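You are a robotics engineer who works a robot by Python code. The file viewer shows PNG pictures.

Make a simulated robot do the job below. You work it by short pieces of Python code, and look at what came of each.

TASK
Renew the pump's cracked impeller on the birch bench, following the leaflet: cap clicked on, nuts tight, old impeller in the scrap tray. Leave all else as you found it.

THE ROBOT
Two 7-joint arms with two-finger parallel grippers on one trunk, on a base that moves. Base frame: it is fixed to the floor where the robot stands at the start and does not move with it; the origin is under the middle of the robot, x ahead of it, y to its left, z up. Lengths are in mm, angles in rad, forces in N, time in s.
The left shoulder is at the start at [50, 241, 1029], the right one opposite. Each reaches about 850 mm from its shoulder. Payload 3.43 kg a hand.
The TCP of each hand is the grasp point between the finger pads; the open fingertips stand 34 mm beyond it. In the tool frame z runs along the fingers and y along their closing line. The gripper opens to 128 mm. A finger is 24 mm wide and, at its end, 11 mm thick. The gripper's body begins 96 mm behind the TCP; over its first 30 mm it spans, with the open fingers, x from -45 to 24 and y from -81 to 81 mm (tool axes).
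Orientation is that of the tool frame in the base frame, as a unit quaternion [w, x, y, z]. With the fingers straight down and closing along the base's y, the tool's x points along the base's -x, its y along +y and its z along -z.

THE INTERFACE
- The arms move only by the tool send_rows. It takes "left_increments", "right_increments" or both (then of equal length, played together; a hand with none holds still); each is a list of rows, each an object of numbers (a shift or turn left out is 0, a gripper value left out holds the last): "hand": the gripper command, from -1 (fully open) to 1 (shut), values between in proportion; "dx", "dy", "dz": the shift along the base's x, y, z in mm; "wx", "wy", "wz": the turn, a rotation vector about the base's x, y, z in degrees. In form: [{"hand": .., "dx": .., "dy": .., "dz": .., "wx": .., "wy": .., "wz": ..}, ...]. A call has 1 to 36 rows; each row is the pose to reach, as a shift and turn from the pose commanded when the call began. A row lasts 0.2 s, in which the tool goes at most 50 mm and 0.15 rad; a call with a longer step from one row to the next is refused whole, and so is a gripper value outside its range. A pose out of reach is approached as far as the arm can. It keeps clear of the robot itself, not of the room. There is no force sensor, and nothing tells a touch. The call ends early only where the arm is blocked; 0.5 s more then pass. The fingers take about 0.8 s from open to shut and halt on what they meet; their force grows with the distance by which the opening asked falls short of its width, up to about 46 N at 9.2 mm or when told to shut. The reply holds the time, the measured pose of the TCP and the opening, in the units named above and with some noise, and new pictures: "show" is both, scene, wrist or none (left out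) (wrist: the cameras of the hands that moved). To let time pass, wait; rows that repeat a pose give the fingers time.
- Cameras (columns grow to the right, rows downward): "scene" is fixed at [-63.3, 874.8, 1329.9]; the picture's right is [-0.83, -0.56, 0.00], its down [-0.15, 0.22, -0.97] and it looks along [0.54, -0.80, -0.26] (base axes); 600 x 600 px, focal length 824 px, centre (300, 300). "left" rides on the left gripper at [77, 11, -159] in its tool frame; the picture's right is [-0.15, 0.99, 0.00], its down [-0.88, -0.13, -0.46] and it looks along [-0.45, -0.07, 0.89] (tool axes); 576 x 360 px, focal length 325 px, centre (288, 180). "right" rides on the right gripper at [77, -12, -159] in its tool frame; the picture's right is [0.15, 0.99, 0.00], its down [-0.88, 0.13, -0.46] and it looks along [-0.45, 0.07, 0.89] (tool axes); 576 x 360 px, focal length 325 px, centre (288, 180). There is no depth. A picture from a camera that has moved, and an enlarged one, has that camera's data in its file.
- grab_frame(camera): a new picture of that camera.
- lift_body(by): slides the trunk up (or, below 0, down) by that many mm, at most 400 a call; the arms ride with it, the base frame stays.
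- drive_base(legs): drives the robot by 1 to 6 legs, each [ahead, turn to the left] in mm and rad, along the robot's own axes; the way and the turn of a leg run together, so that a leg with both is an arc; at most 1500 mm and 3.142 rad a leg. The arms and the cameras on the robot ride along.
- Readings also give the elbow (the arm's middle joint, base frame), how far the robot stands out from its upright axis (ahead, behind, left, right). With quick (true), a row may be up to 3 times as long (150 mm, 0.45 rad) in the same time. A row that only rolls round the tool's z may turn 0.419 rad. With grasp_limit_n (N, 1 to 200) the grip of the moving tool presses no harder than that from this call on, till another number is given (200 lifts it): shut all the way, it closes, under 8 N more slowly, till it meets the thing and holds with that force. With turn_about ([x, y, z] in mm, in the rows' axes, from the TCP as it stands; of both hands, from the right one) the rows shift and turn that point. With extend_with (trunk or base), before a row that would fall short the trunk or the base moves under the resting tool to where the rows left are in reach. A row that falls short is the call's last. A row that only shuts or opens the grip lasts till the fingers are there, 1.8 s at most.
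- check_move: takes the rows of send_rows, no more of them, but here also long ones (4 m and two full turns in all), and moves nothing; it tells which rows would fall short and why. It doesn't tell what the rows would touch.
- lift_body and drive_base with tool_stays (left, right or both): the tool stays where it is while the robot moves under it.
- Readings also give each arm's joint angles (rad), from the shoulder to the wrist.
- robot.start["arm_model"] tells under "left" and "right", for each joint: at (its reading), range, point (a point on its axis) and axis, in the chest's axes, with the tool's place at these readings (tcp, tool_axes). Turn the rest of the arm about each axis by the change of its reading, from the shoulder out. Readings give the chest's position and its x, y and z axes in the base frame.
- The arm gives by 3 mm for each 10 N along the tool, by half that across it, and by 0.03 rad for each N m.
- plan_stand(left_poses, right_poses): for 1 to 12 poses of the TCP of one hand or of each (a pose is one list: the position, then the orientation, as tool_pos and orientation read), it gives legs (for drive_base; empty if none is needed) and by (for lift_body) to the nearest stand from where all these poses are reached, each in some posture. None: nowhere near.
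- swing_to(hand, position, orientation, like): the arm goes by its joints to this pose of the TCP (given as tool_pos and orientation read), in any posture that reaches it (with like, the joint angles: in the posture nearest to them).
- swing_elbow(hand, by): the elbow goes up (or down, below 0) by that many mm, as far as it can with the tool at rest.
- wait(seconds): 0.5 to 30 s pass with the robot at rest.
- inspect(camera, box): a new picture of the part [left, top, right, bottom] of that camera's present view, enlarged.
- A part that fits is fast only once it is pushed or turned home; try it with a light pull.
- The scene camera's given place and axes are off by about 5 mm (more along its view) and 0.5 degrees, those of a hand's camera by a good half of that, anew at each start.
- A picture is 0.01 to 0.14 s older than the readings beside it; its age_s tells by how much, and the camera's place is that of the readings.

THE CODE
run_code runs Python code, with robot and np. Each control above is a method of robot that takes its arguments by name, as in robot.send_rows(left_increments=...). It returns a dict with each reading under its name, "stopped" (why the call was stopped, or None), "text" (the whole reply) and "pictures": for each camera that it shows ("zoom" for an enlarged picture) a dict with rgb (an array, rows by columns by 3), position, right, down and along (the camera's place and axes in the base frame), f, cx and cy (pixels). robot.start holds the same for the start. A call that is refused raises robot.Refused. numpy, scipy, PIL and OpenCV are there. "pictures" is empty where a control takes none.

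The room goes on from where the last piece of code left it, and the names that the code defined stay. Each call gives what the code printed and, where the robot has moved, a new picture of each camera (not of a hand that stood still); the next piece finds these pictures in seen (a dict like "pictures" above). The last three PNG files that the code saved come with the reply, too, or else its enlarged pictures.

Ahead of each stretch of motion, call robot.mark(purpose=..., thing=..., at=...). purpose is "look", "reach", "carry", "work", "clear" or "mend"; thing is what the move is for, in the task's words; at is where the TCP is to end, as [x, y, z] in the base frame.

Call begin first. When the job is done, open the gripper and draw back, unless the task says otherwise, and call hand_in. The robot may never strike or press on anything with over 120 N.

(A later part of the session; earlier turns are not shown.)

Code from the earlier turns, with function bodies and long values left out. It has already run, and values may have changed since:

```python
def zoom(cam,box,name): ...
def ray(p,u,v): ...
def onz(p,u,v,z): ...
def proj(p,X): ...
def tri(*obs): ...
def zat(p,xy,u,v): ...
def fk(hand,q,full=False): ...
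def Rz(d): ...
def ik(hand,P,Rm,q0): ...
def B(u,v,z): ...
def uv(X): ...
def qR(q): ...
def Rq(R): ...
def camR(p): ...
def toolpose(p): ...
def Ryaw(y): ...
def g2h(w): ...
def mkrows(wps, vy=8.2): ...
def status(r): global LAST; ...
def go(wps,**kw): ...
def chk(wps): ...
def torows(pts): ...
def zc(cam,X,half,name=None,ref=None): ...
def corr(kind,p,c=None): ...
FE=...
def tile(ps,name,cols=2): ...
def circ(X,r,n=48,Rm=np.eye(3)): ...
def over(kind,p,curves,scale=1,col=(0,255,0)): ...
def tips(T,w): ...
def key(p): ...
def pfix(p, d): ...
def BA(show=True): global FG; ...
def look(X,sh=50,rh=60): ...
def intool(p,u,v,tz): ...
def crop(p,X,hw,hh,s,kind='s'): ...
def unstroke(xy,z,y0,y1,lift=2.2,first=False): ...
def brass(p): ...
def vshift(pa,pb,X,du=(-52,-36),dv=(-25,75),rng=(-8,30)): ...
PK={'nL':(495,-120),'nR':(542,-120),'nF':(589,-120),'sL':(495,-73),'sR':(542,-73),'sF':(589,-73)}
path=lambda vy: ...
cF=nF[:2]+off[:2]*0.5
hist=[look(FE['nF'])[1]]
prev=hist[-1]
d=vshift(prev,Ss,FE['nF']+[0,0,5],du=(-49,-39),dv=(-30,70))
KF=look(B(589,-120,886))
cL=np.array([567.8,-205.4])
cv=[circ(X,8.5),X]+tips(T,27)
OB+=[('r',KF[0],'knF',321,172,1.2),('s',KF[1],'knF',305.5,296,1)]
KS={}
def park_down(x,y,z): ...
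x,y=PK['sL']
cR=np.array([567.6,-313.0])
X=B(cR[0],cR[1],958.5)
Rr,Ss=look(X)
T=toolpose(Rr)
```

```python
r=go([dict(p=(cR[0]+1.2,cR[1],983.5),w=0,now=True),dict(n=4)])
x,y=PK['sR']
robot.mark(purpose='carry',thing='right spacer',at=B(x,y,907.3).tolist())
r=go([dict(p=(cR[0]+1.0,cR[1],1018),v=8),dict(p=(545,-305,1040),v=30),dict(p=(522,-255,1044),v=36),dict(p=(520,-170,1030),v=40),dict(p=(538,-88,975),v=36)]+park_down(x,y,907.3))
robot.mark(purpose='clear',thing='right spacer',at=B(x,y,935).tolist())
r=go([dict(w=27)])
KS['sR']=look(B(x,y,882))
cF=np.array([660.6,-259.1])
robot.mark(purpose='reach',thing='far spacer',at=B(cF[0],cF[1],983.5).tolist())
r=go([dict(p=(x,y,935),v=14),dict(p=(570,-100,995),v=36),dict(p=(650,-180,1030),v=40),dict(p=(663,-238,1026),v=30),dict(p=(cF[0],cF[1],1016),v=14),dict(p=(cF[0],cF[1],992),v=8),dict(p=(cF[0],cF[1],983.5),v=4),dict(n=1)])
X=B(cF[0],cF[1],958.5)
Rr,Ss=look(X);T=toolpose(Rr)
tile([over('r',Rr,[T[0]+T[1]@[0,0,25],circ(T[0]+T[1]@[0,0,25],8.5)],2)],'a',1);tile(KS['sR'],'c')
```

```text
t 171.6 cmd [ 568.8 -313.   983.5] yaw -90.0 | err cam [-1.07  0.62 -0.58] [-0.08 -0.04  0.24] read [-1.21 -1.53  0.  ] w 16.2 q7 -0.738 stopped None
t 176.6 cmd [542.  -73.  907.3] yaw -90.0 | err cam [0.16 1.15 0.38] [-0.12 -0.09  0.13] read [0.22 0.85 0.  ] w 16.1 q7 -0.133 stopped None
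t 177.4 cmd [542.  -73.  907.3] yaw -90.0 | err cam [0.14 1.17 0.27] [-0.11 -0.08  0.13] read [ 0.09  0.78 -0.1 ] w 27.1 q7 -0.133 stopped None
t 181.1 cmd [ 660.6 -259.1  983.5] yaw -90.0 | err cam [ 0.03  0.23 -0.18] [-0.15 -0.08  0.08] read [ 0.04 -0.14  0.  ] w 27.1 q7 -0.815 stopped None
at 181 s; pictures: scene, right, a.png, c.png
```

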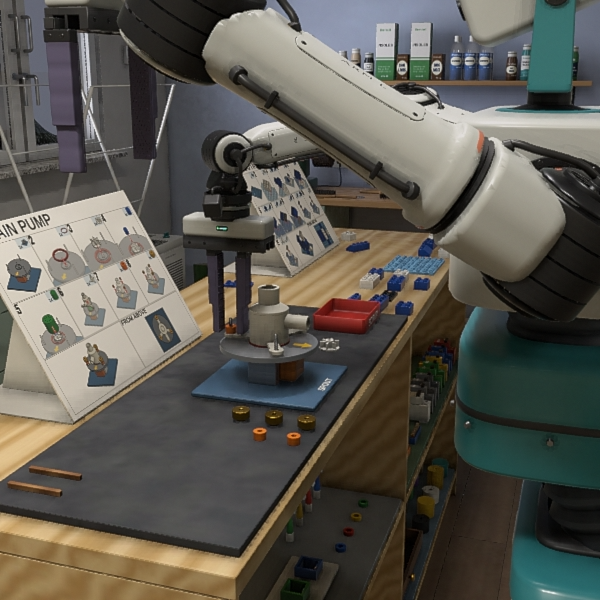

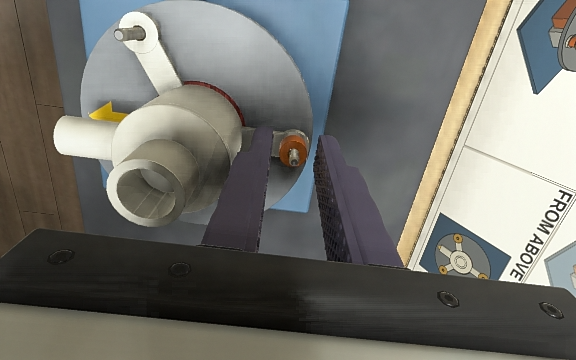

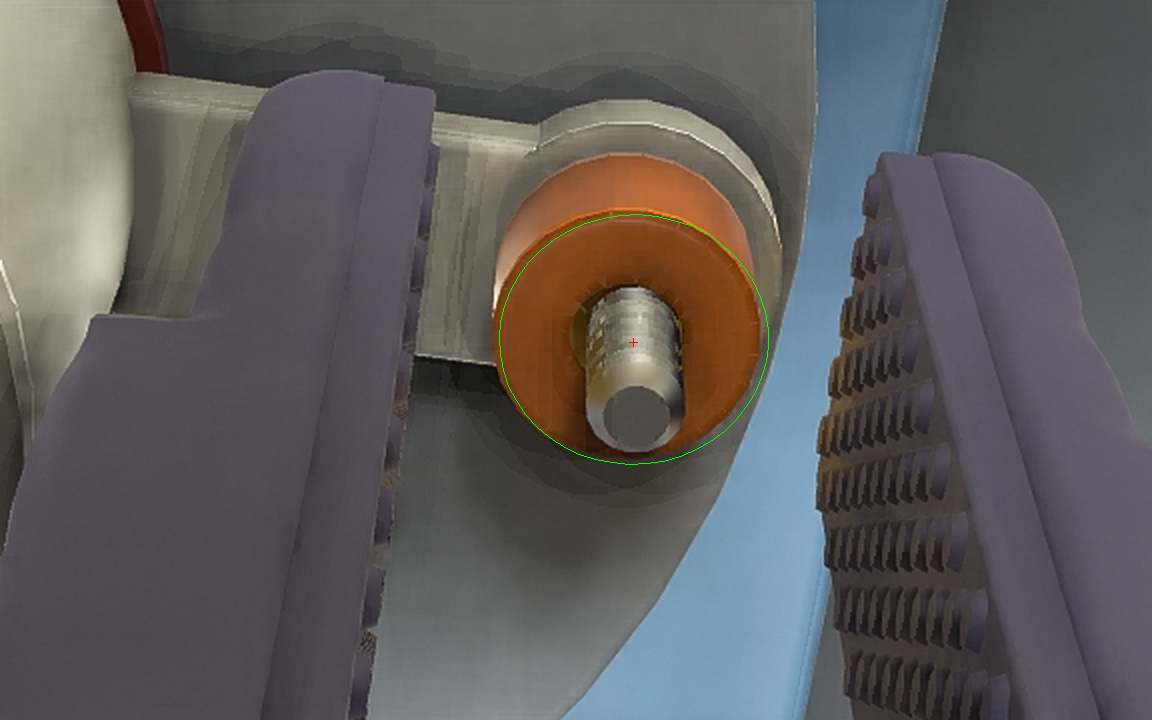

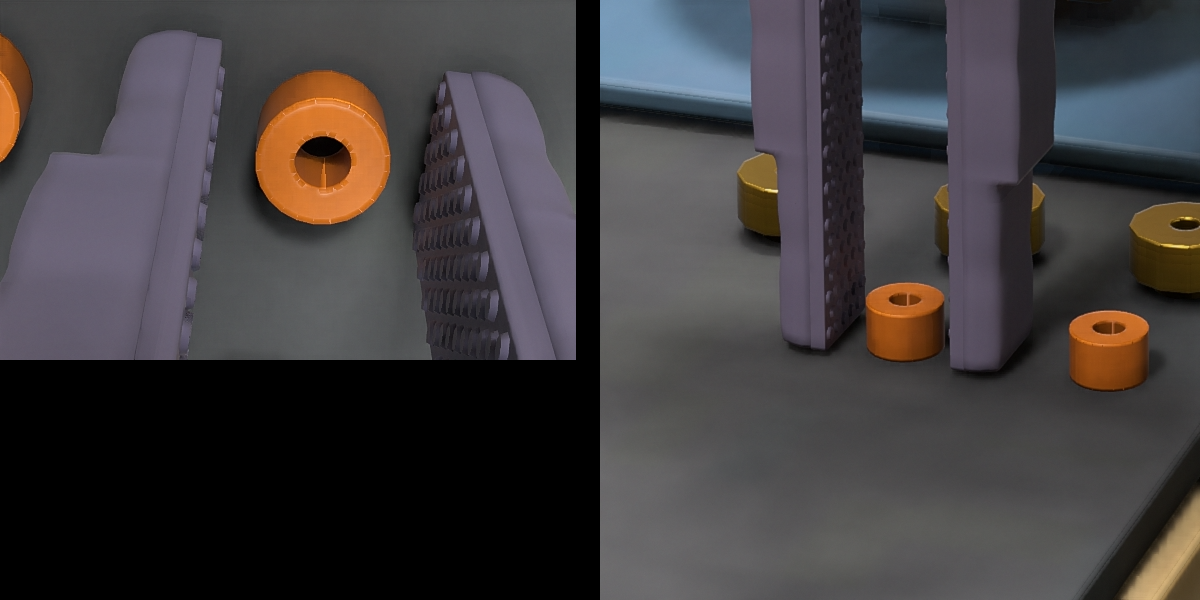

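```python
r=go([dict(w=0)])
x,y=PK['sF']
robot.mark(purpose='carry',thing='far spacer',at=B(x,y,907.3).tolist())
r=go([dict(p=(cF[0],cF[1],1018),v=8),dict(p=(660,-225,1022),v=30),dict(p=(640,-150,1005),v=40),dict(p=(597,-82,965),v=36)]+park_down(x,y,907.3))
robot.mark(purpose='clear',thing='far spacer',at=B(x,y,935).tolist())
r=go([dict(w=27)])
KS['sF']=look(B(x,y,882))
cH=np.array([598.8,-259.1])
robot.mark(purpose='reach',thing='housing',at=B(cH[0],cH[1],999).tolist())
r=go([dict(p=(x,y,935),v=14),dict(p=(590,-100,1020),yaw=-65,w=45),dict(p=(595,-190,1075),yaw=-32,w=70),dict(p=(cH[0],cH[1],1075),yaw=-8,w=76,v=25),dict(p=(cH[0],cH[1],1045),yaw=0,v=15),dict(n=1)])
X=B(cH[0],cH[1],1025)
Rr=zc('right',B(585,-259,970),150);Ss=zc('scene',B(599,-259,975),55);T=toolpose(Rr)
cv=[circ(X,16.3),circ(B(*cH,988),29.7)]+[B(*c,972) for c in (cL,cR,cF)]+tips(T,76)
tile([over('r',Rr,cv,2)],'a',1);tile(KS['sF'],'c');tile([over('s',Ss,cv,2)],'b',1)
```

```text
t 182.3 cmd [ 660.6 -259.1  983.5] yaw -90.0 | err cam [-0.08  0.37 -0.17] [-0.16 -0.09  0.1 ] read [-0.    0.08  0.  ] w 16.1 q7 -0.815 stopped None
t 186.6 cmd [589.  -73.  907.3] yaw -90.0 | err cam [-1.48  0.47  1.29] [-0.06 -0.07  0.11] read [-0.89  0.17  0.1 ] w 16.1 q7 -0.288 stopped None
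t 187.4 cmd [589.  -73.  907.3] yaw -90.0 | err cam [-1.75  1.07 -1.82] [0.02 0.02 0.08] read [-0.85 -0.05 -1.3 ] w 26.9 q7 -0.286 stopped None
t 191.3 cmd [ 598.8 -259.1 1045. ] yaw 0.0 | err cam [-1.5   0.97  1.41] [0.09 0.01 0.07] read [-1.17  0.35  2.3 ] w 76.4 q7 -2.236 stopped None
at 191 s; pictures: scene, right, a.png, c.png, b.png
```

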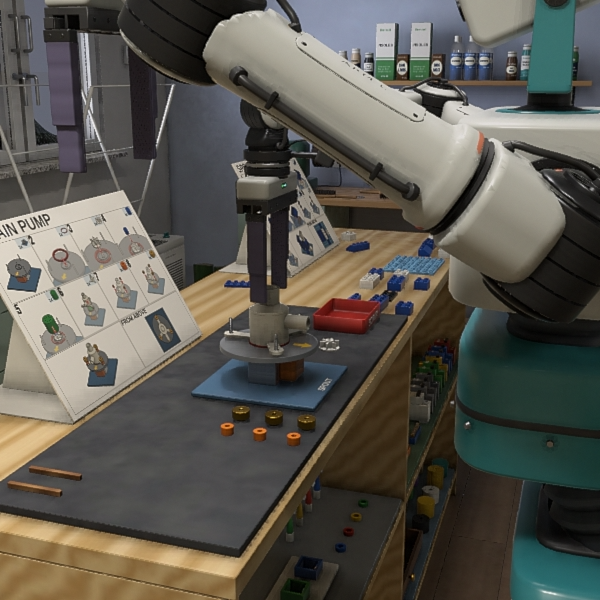

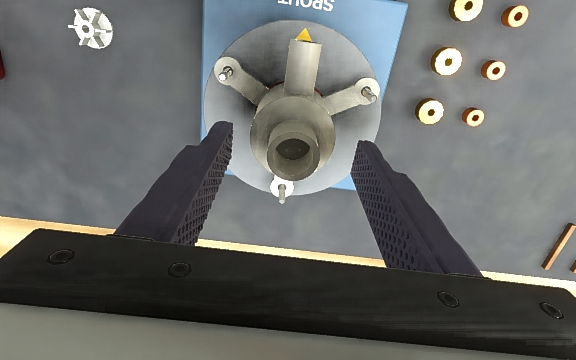

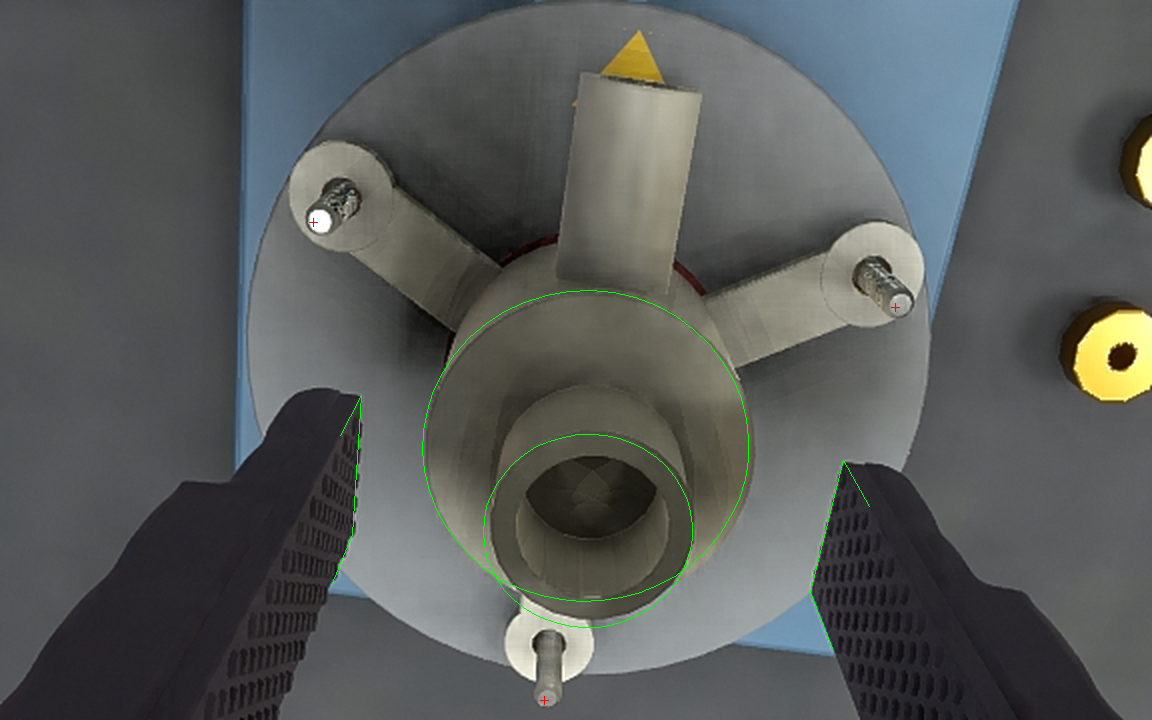

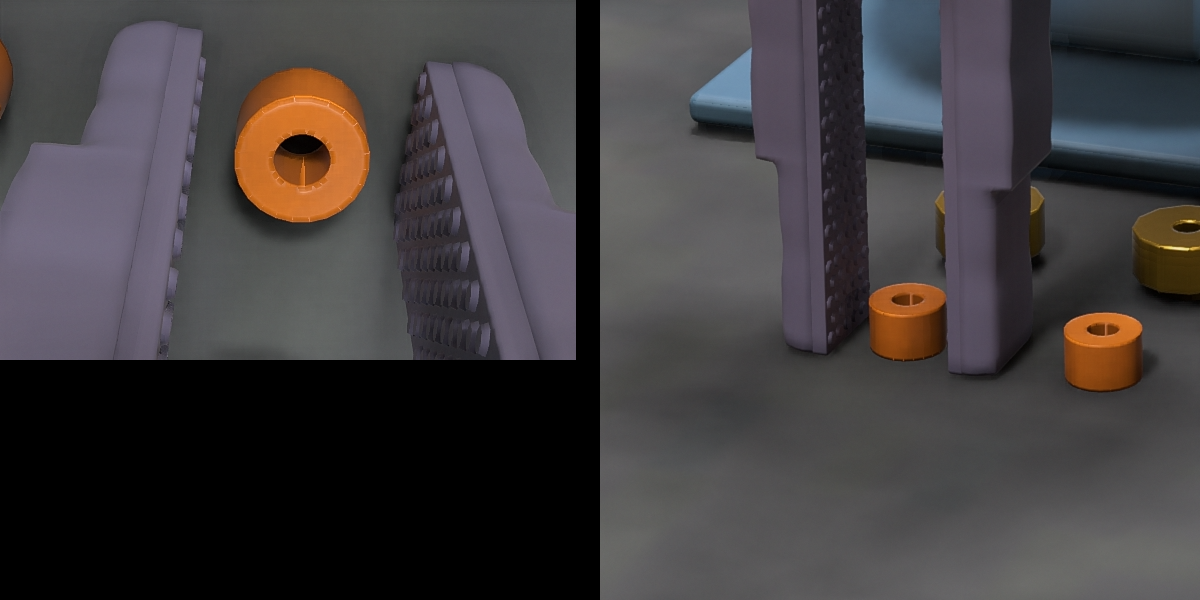

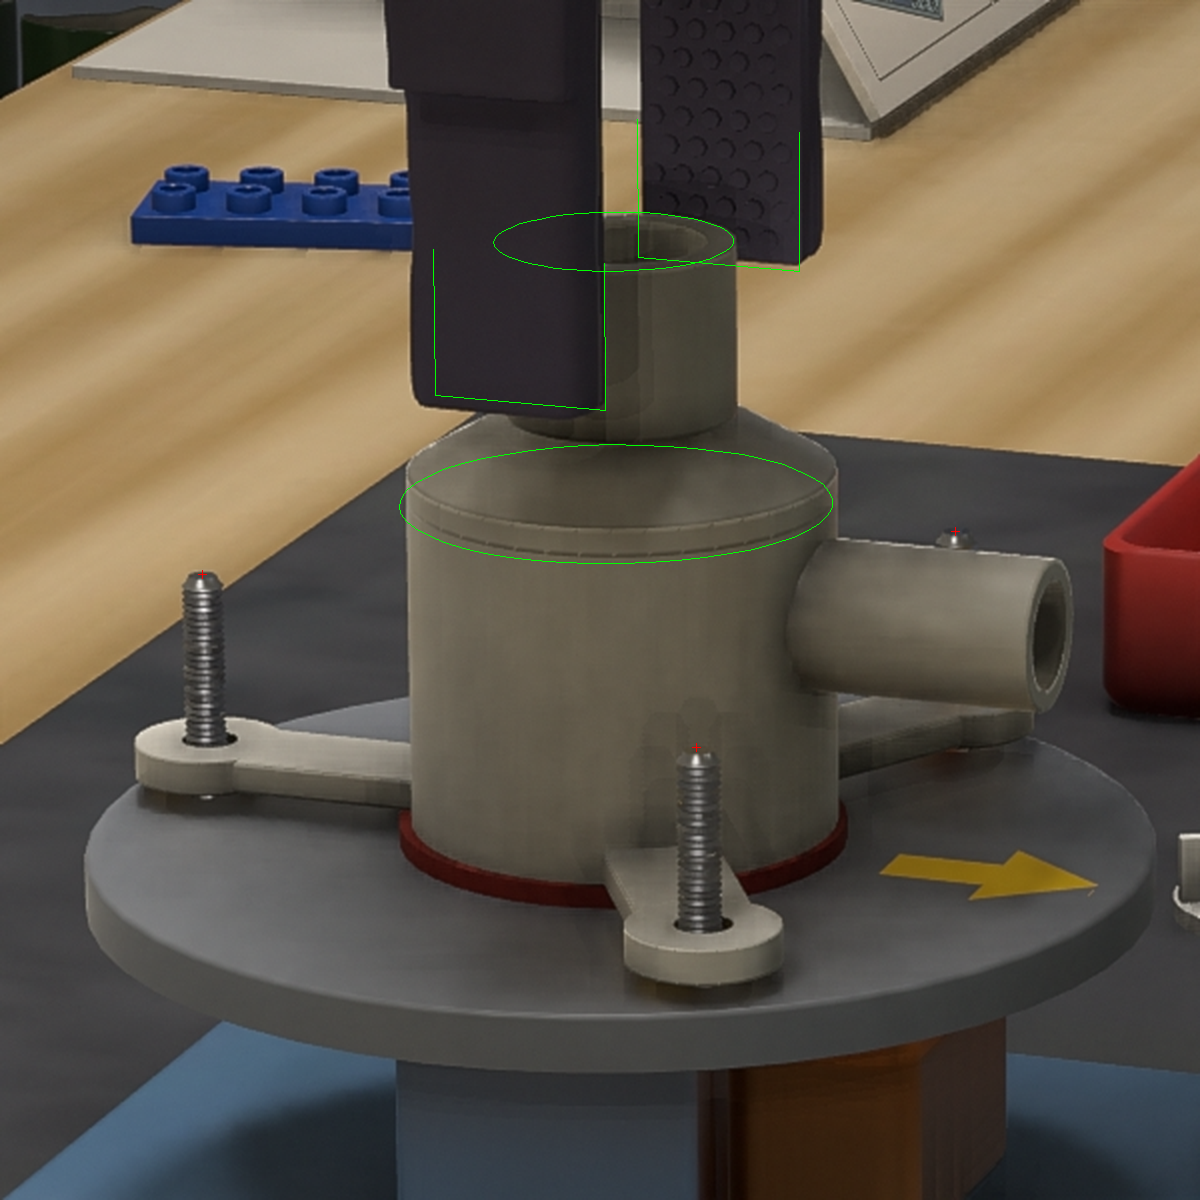

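```python
for n,c in(('tL',cL),('tR',cR),('tF',cF)): FE[n]=B(*c,971.5)
OB+=[('s',Ss,'tF',101.5,288.5,.8),('s',Ss,'tL',348.5,377,.8),('s',Ss,'tR',477.5,266.5,.8),('r',Rr,'tR',160,110.5,.7),('r',Rr,'tL',450,152.5,.7),('r',Rr,'tF',273.5,349,.7)]
r=go([dict(p=(cH[0],cH[1],1010),v=12),dict(p=(cH[0],cH[1],1000),v=5),dict(n=1),dict(w=0)],grasp_limit_n=40)
RH0=zc('right',B(585,-259,960),165);SH0=zc('scene',B(599,-259,975),55);T=toolpose(RH0);WH=r['right_grip_width']
cv=[circ(T[0]+T[1]@[0,0,-25],16.3)]+[FE[n] for n in ('tL','tR','tF')]+tips(T,WH)
tile([over('r',RH0,cv,2)],'a',1);tile([over('s',SH0,cv,1)],'b',1)
```

```text
t 193.9 cmd [ 598.8 -259.1 1000. ] yaw 0.0 | err cam [-0.95  1.8  -0.04] [ 0.1  -0.03  0.08] read [-0.83  0.46  0.2 ] w 58.0 q7 -2.225 stopped None
at 194 s; pictures: scene, right, a.png, b.png
```

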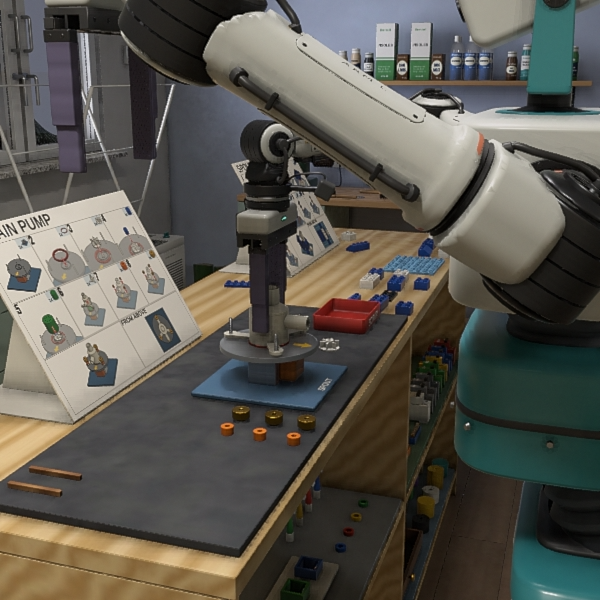

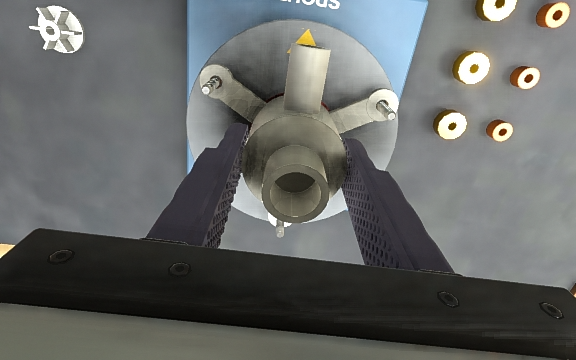

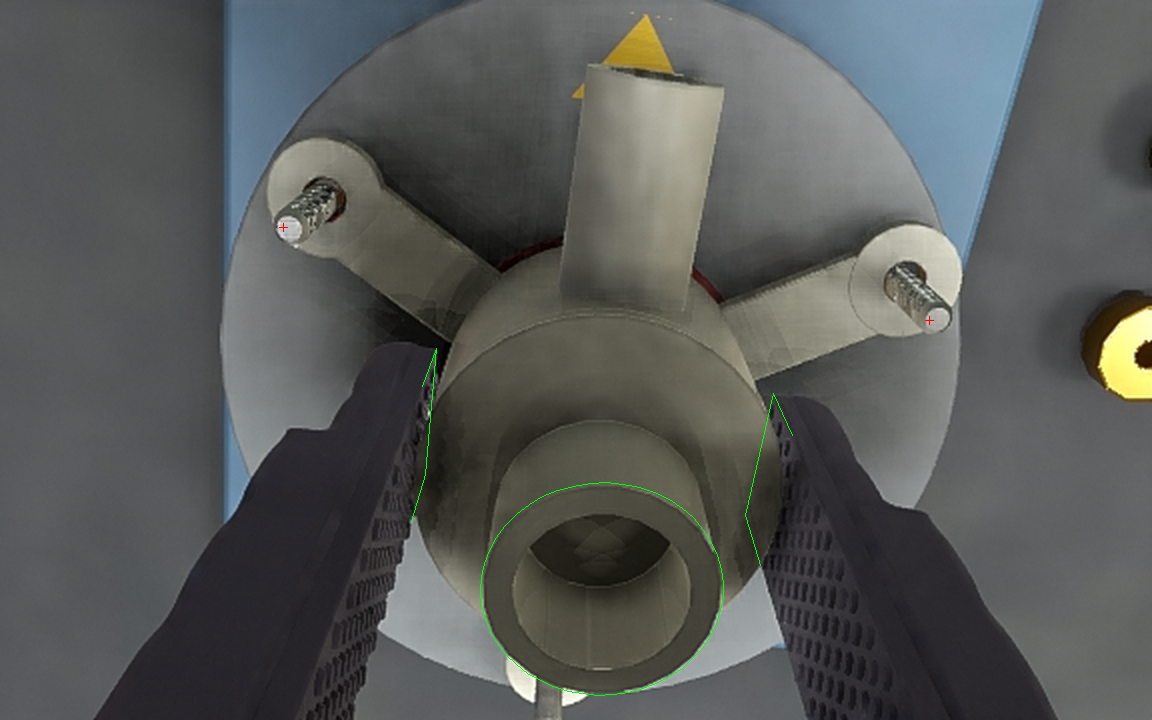

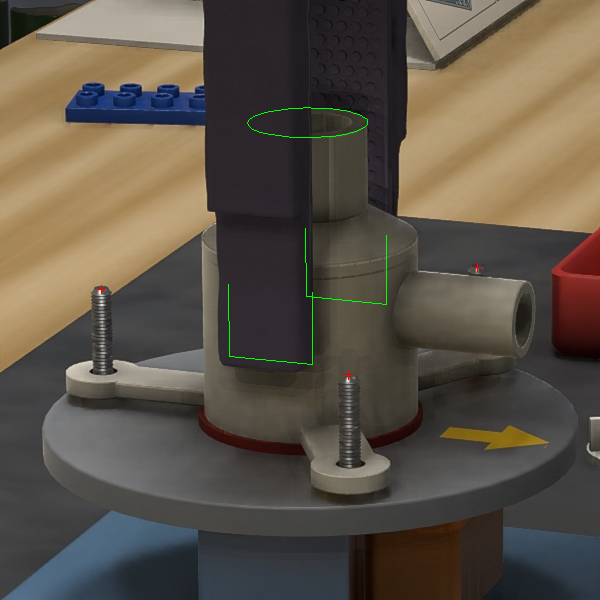

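```python
OB+=[('r',RH0,'tR',145,114,.7),('r',RH0,'tL',468,160,.7)]
robot.mark(purpose='carry',thing='housing',at=B(700,-85,929).tolist())
r=go([dict(p=(cH[0],cH[1],1006),v=3),dict(p=(cH[0],cH[1],1033),v=5)])
RH1=zc('right',B(585,-259,990),165);SH1=zc('scene',B(599,-259,975),55)
tile([over('r',RH1,[FE[n] for n in ('tL','tR','tF')],2)],'a',1);tile([over('s',SH1,[],2)],'b',1)
```

```text
t 195.9 cmd [ 598.8 -259.1 1033. ] yaw 0.0 | err cam [-1.11  0.6  -1.3 ] [0.1  0.09 0.06] read [-0.11 -0.68 -0.9 ] w 58.0 q7 -2.232 stopped None
at 196 s; pictures: scene, right, a.png, b.png
```

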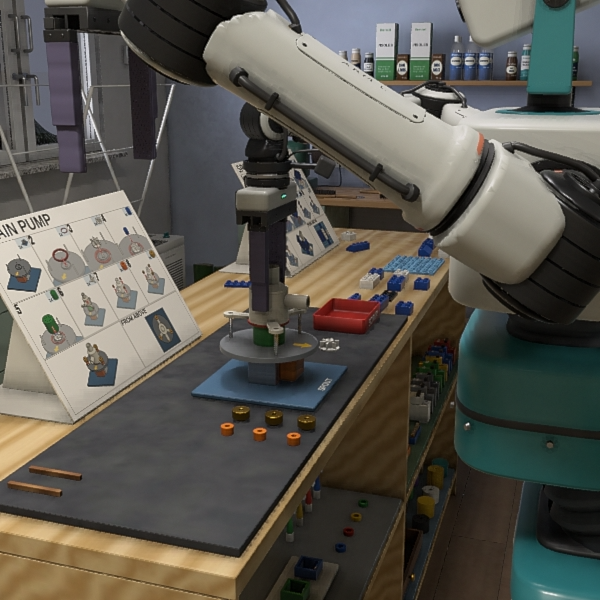

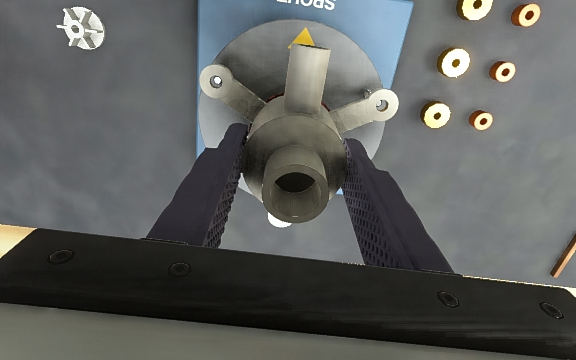

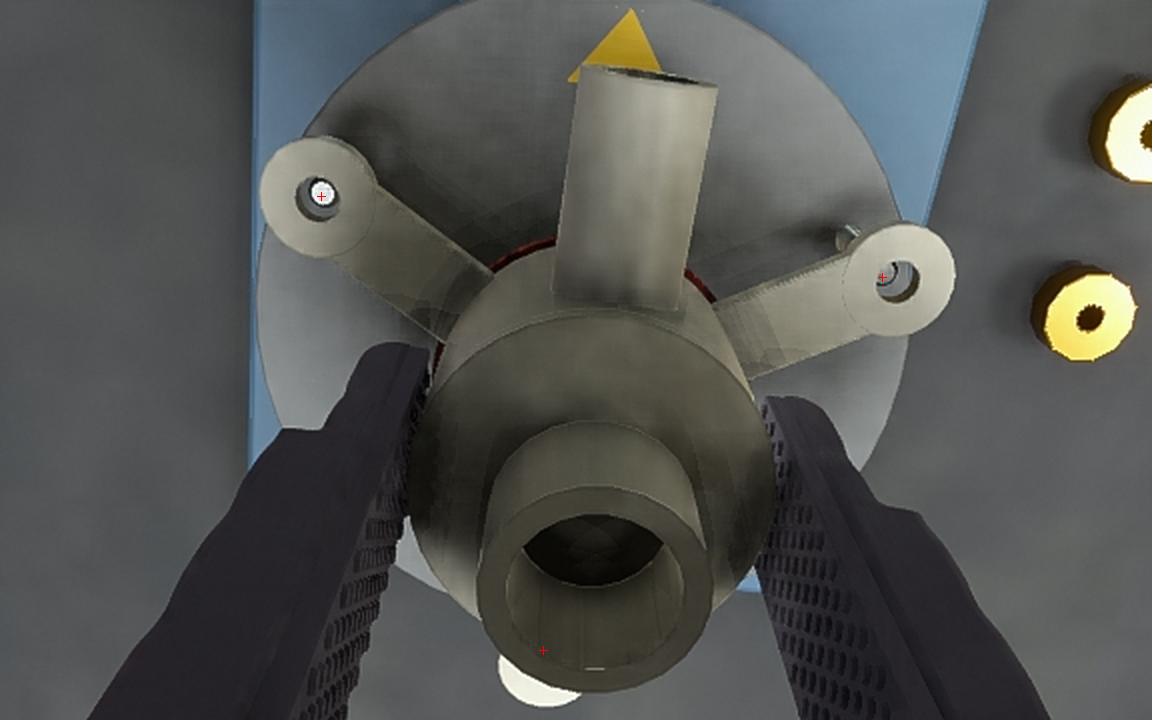

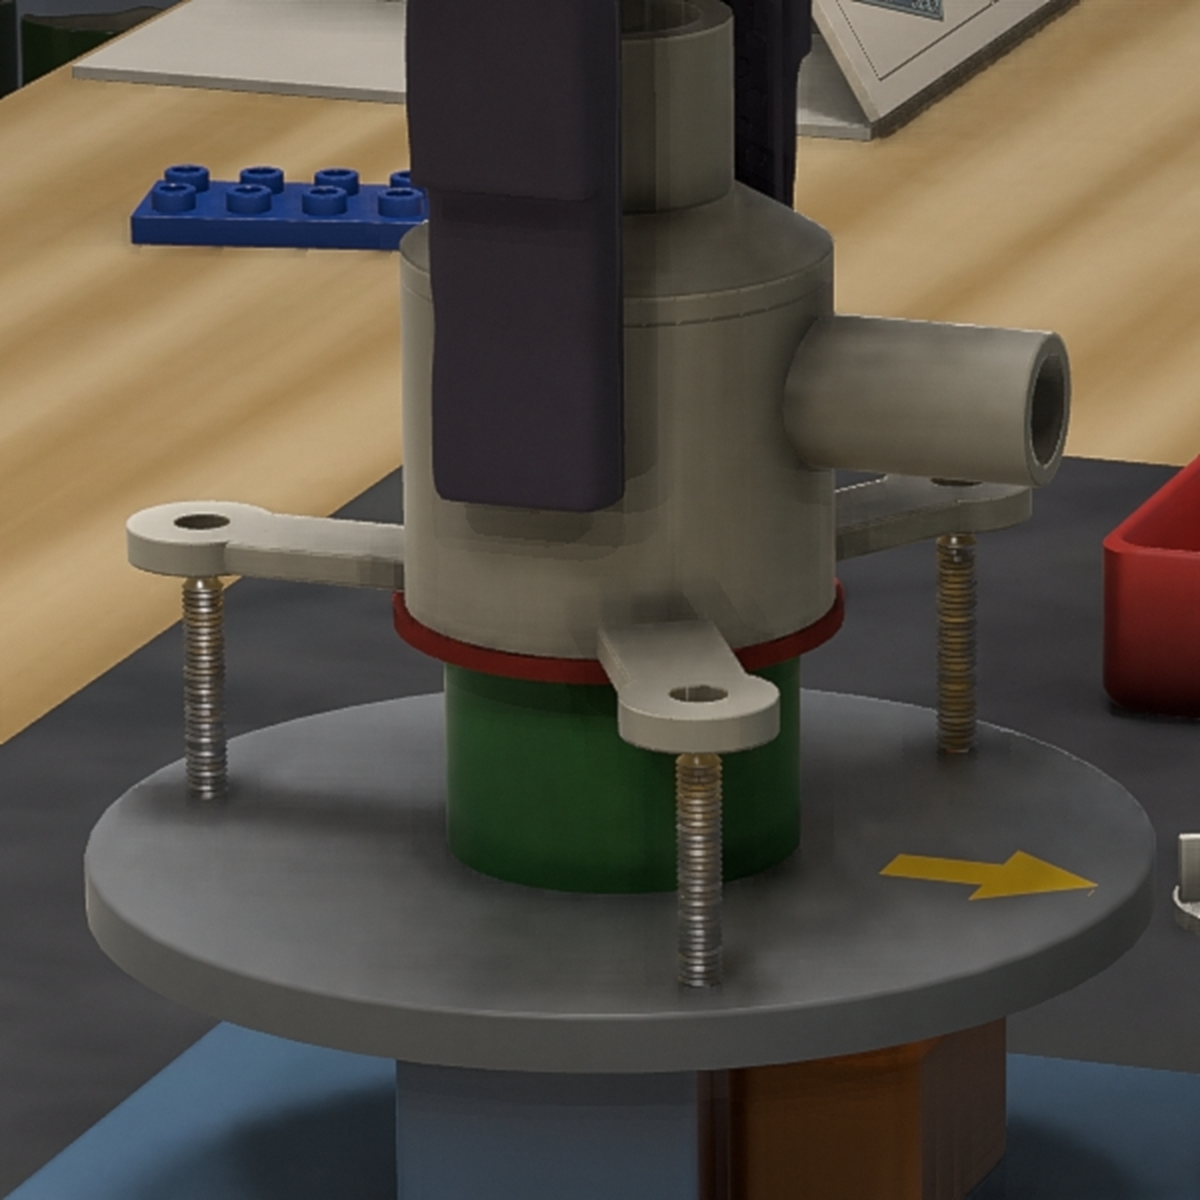

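```python
r=robot.wait(seconds=3);status(r)
Sx=zc('scene',B(599,-259,965),50);Lx=zc('left',B(599,-259,965),70)
tile([over('s',Sx,[],2)],'b',1);tile([over('l',Lx,[],2)],'a',1)
Ly=zoom('left',[0,170,240,320],'c')
```

```text
t 198.9 cmd [ 598.8 -259.1 1033. ] yaw 0.0 | err cam [-1.03  0.42 -1.4 ] [0.08 0.09 0.07] read [-0.05 -0.81 -1.  ] w 58.0 q7 -2.232 stopped None
at 199 s; pictures: scene, b.png, a.png, c.png
```

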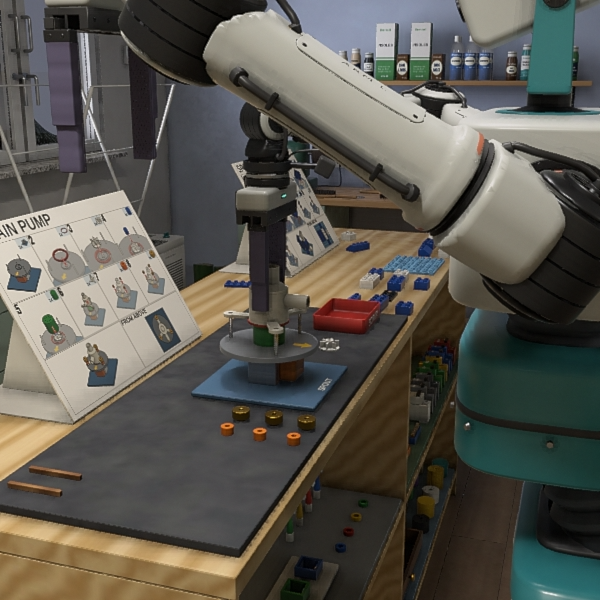

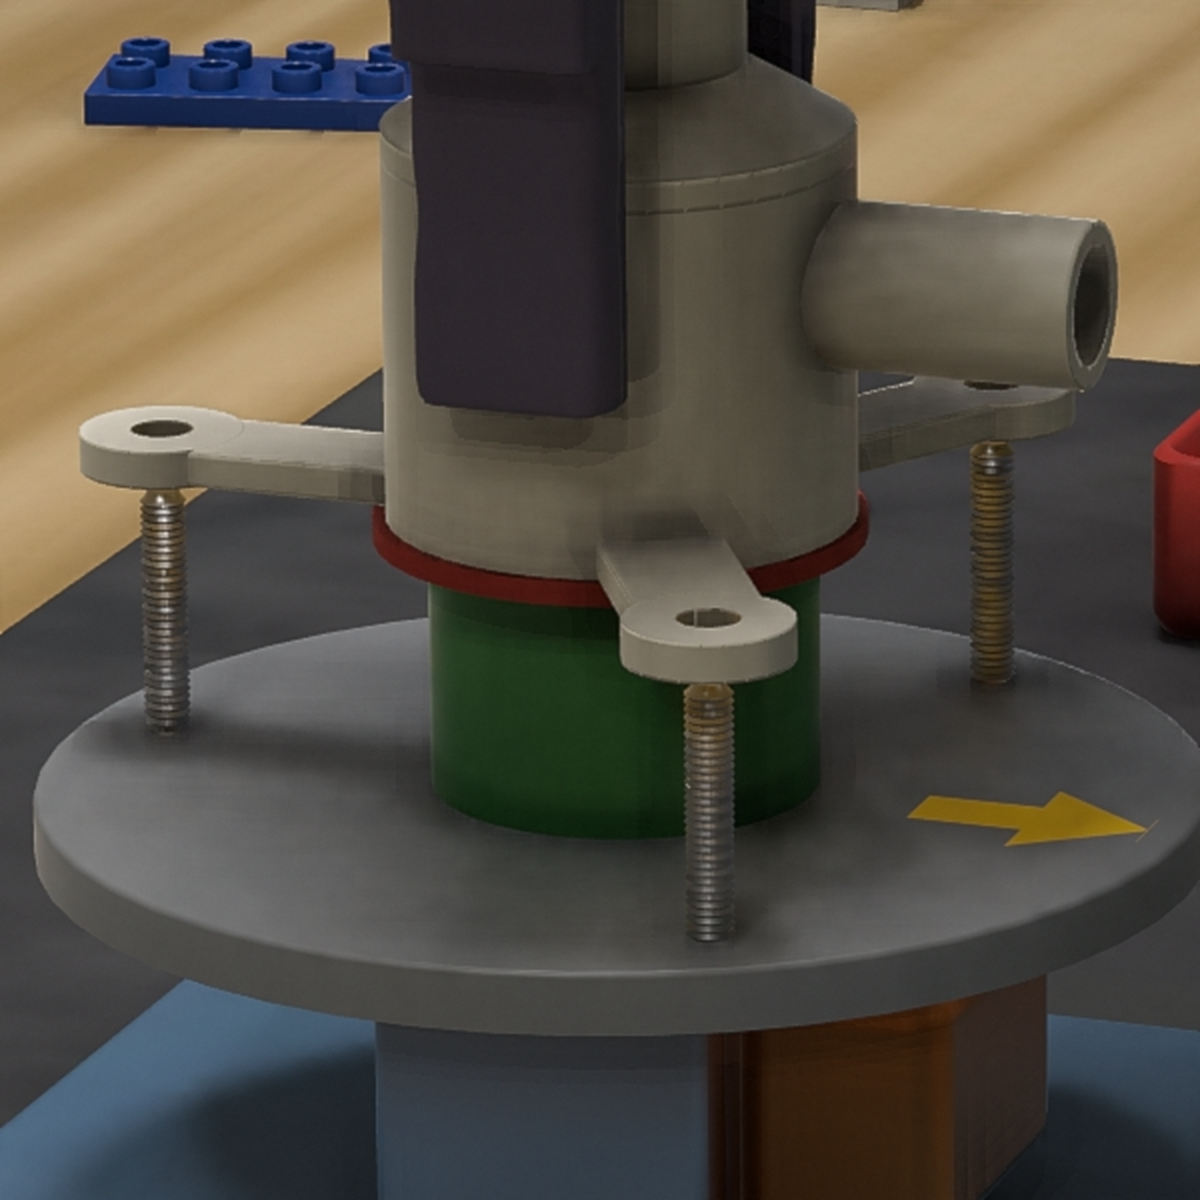

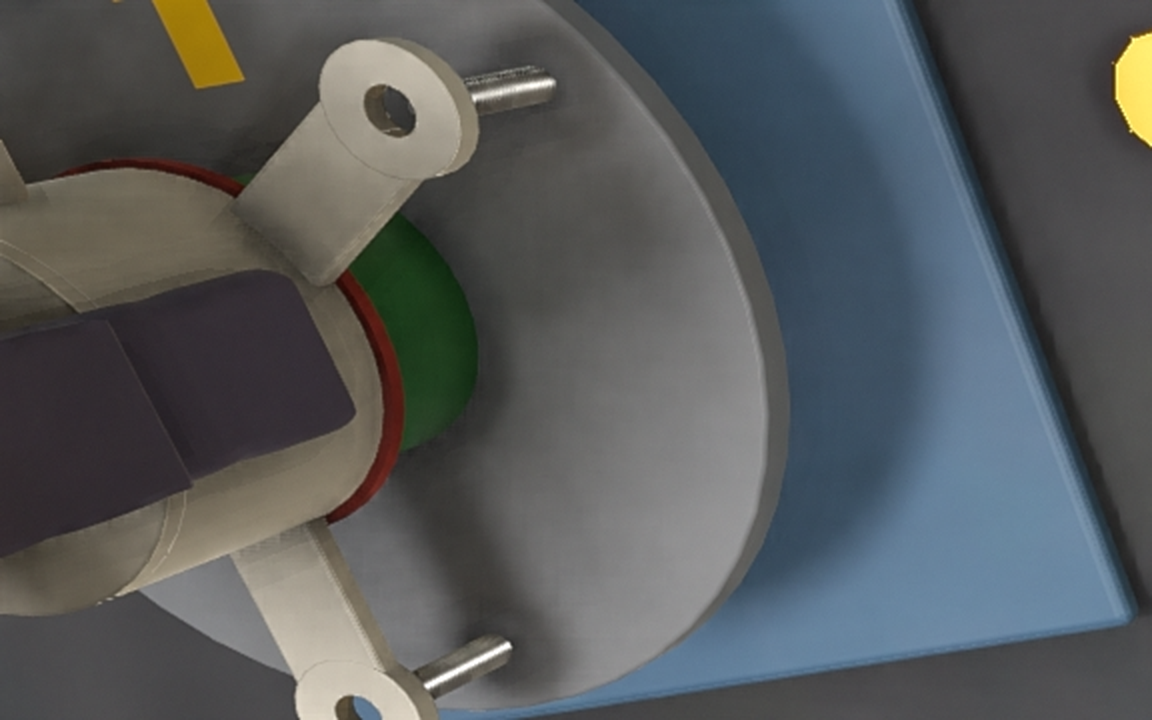

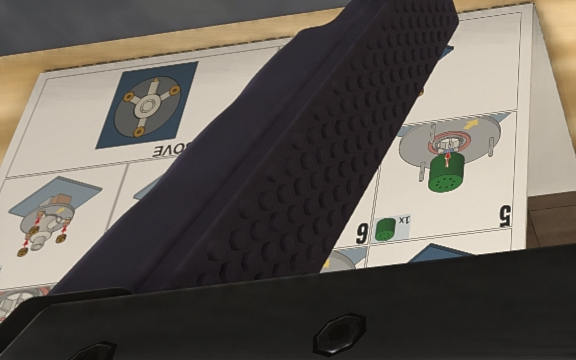

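```python
r=go([dict(p=(cH[0],cH[1],1059),v=5)])
Sx=zc('scene',B(599,-259,975),55);Lx=zc('left',B(599,-259,975),70)
tile([over('s',Sx,[circ(B(*cH,z),24) for z in(938.5,985)],2)],'b',1);tile([over('l',Lx,[],2)],'a',1)
```

```text
t 200.6 cmd [ 598.8 -259.1 1059. ] yaw 0.0 | err cam [ 0.3   0.31 -1.91] [ 0.15 -0.04  0.05] read [-0.62 -0.64 -1.7 ] w 58.0 q7 -2.243 stopped None
at 201 s; pictures: scene, right, b.png, a.png
```

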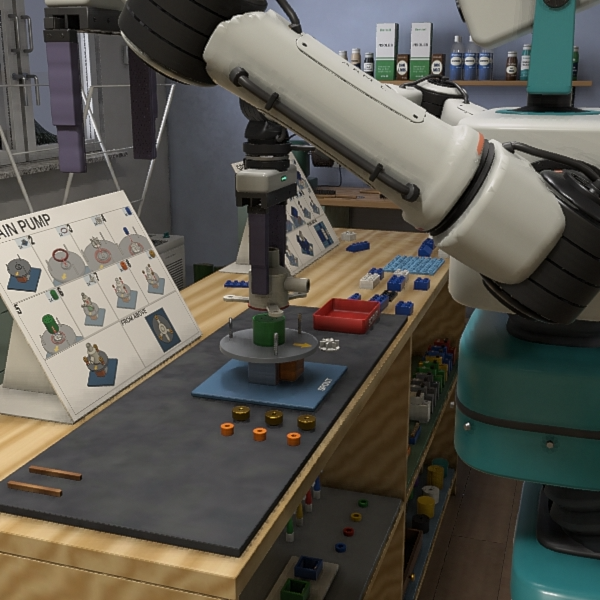

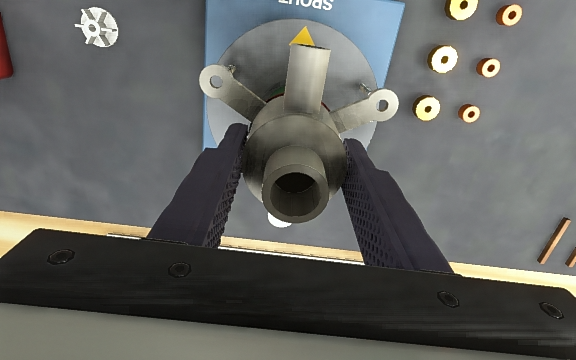

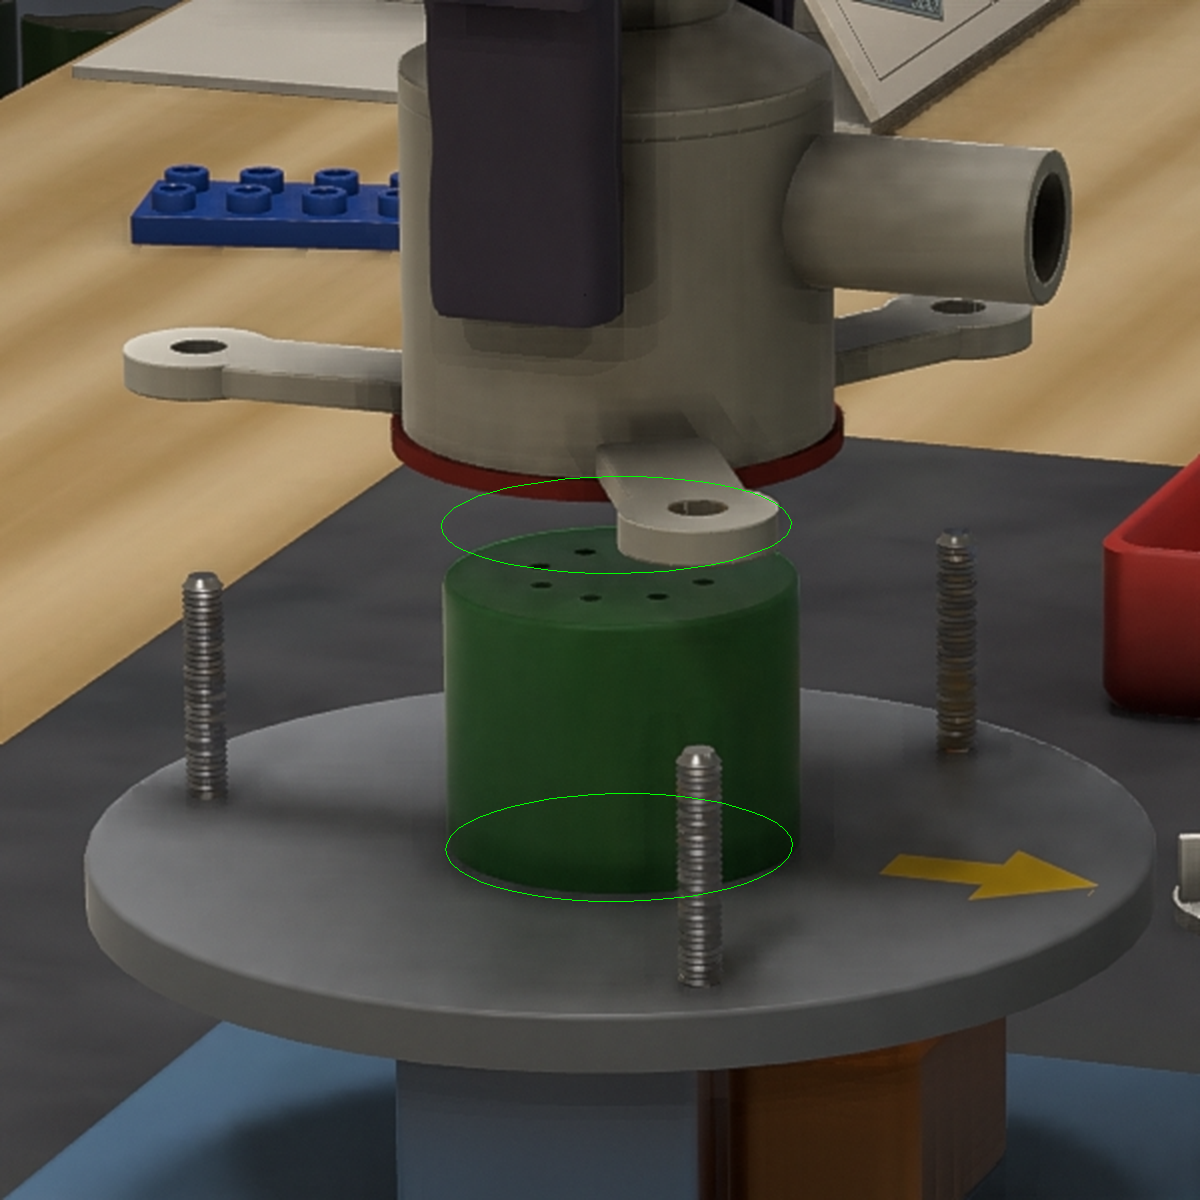

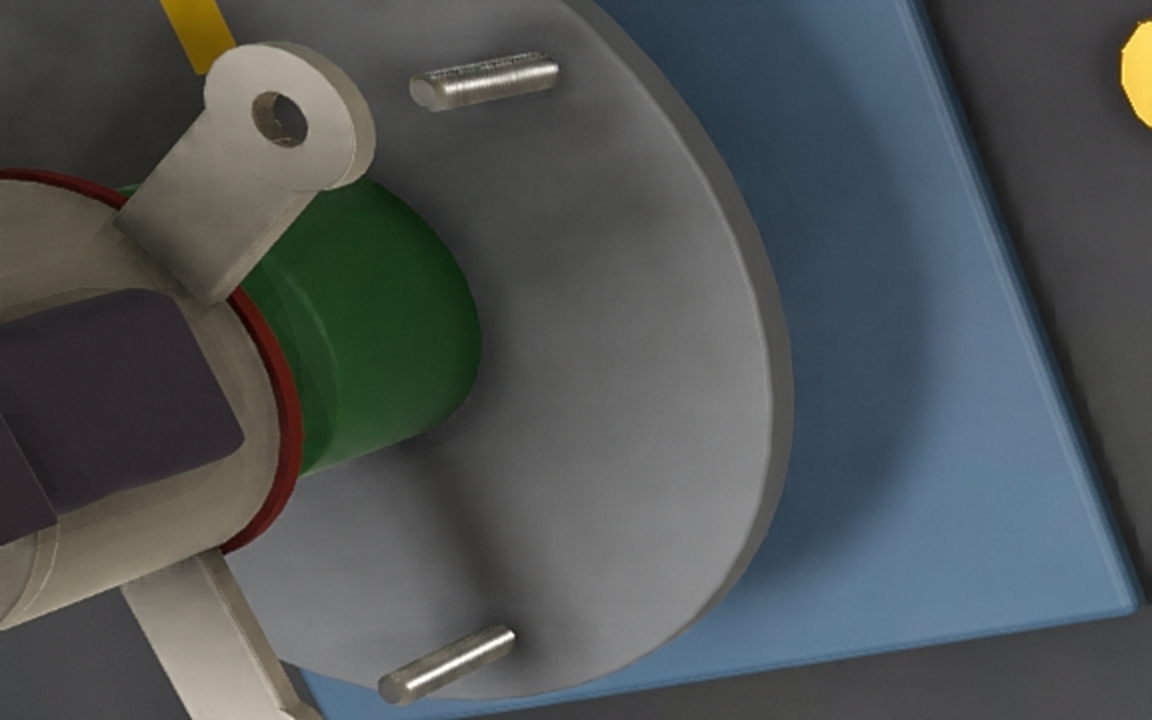

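```python
PK['H']=(700,-85);x,y=PK['H']
r=go([dict(p=(604,-250,1060),v=10),dict(p=(615,-231,1060),v=22),dict(p=(665,-145,1055),v=26),dict(p=(688,-106,1025),v=26),dict(p=(x,y,975),v=26),dict(p=(x,y,945),v=15),dict(p=(x,y,936),v=5)])
Sx=zc('scene',B(x,y,900),70);Lx=zc('left',B(x,y,900),90)
tile([over('s',Sx,[circ(B(x,y,871),31)],2)],'b',1)
```

```text
t 204.3 cmd [700. -85. 936.] yaw 0.0 | err cam [-0.89  1.46  0.45] [ 0.07 -0.03  0.02] read [ 0.02  1.93 -0.8 ] w 58.0 q7 -2.25 stopped None
at 204 s; pictures: scene, right, b.png
```

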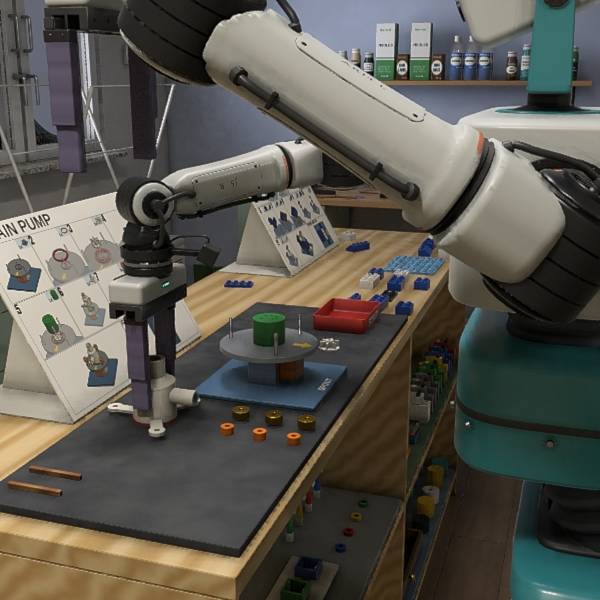

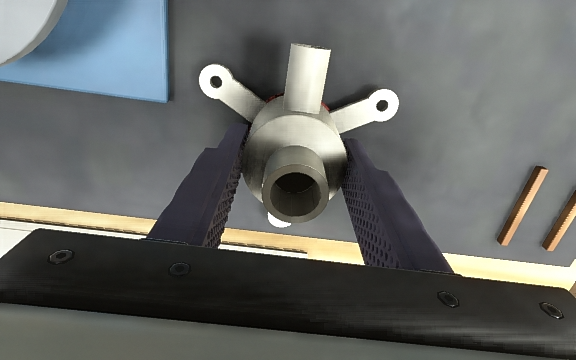

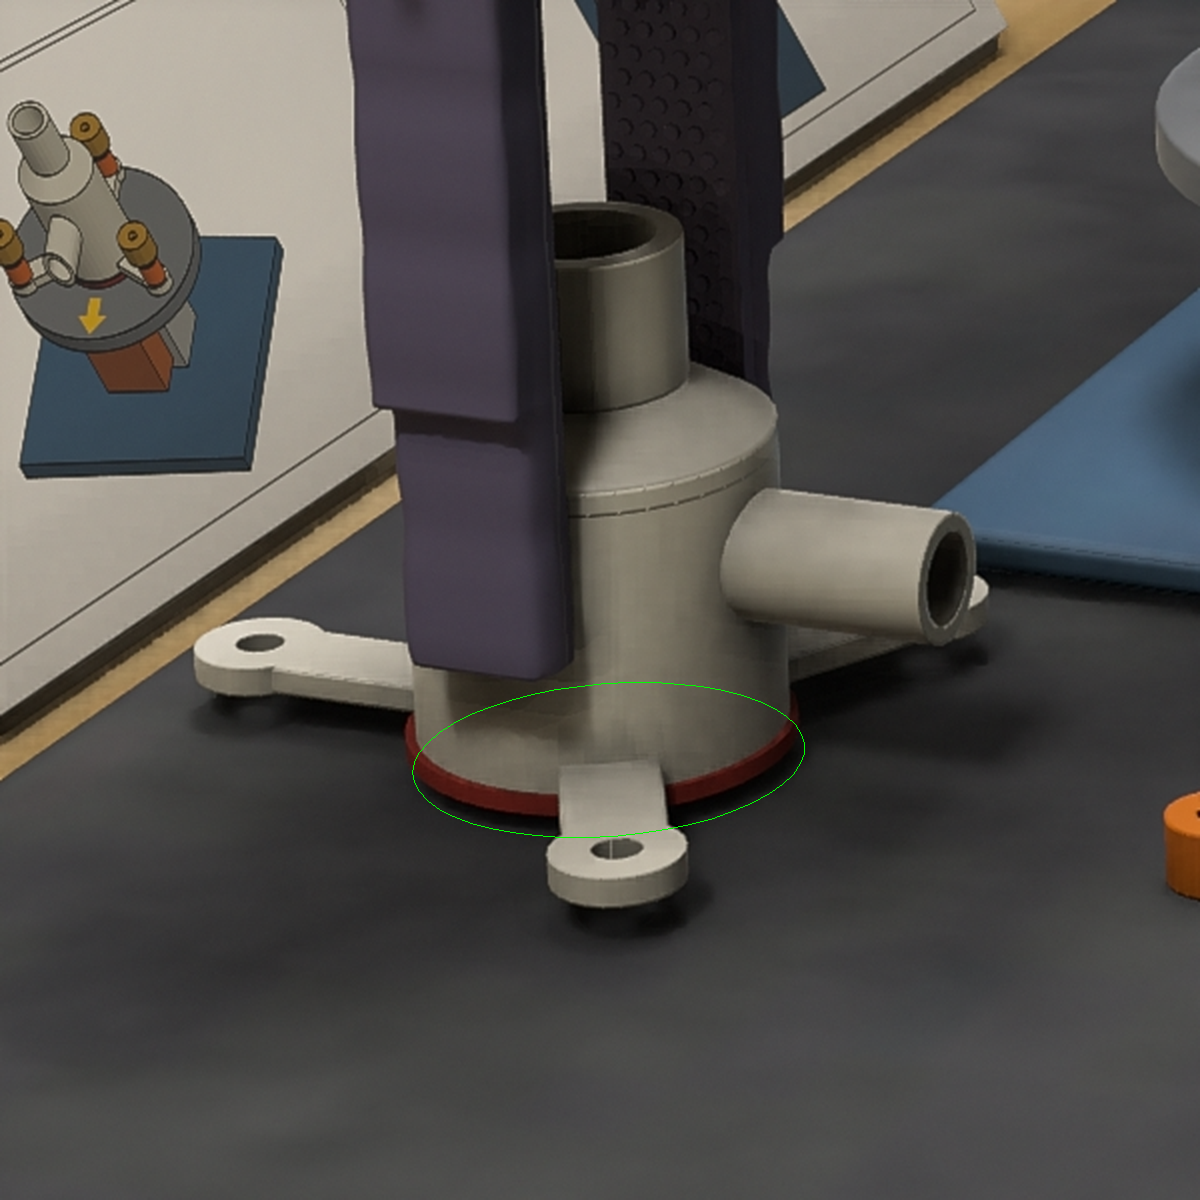

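```python
r=go([dict(p=(x,y,932),v=2),dict(p=(x,y,929.8),v=1.2)])
Sx0=zc('scene',B(x,y,885),50)
robot.mark(purpose='work',thing='seal ring',at=B(x+6,y,929.8).tolist())
r=go([dict(p=(x+6,y,929.8),v=1.5),dict(n=1)])
Sx=zc('scene',B(x,y,885),50);Rx=zc('right',B(x-15,y,885),100)
tile([Sx0,Sx],'b',2);tile([Rx],'a',1)
```

```text
t 205.3 cmd [700.  -85.  929.8] yaw 0.0 | err cam [-0.88  1.42  2.38] [0.15 0.04 0.1 ] read [-1.55  0.09  0.3 ] w 58.0 q7 -2.25 stopped None
t 206.4 cmd [706.  -85.  929.8] yaw 0.0 | err cam [-1.63  0.72  1.87] [ 0.16  0.05 -0.04] read [-1.44 -1.45  2.7 ] w 58.0 q7 -2.271 stopped None
at 206 s; pictures: scene, right, b.png, a.png
```

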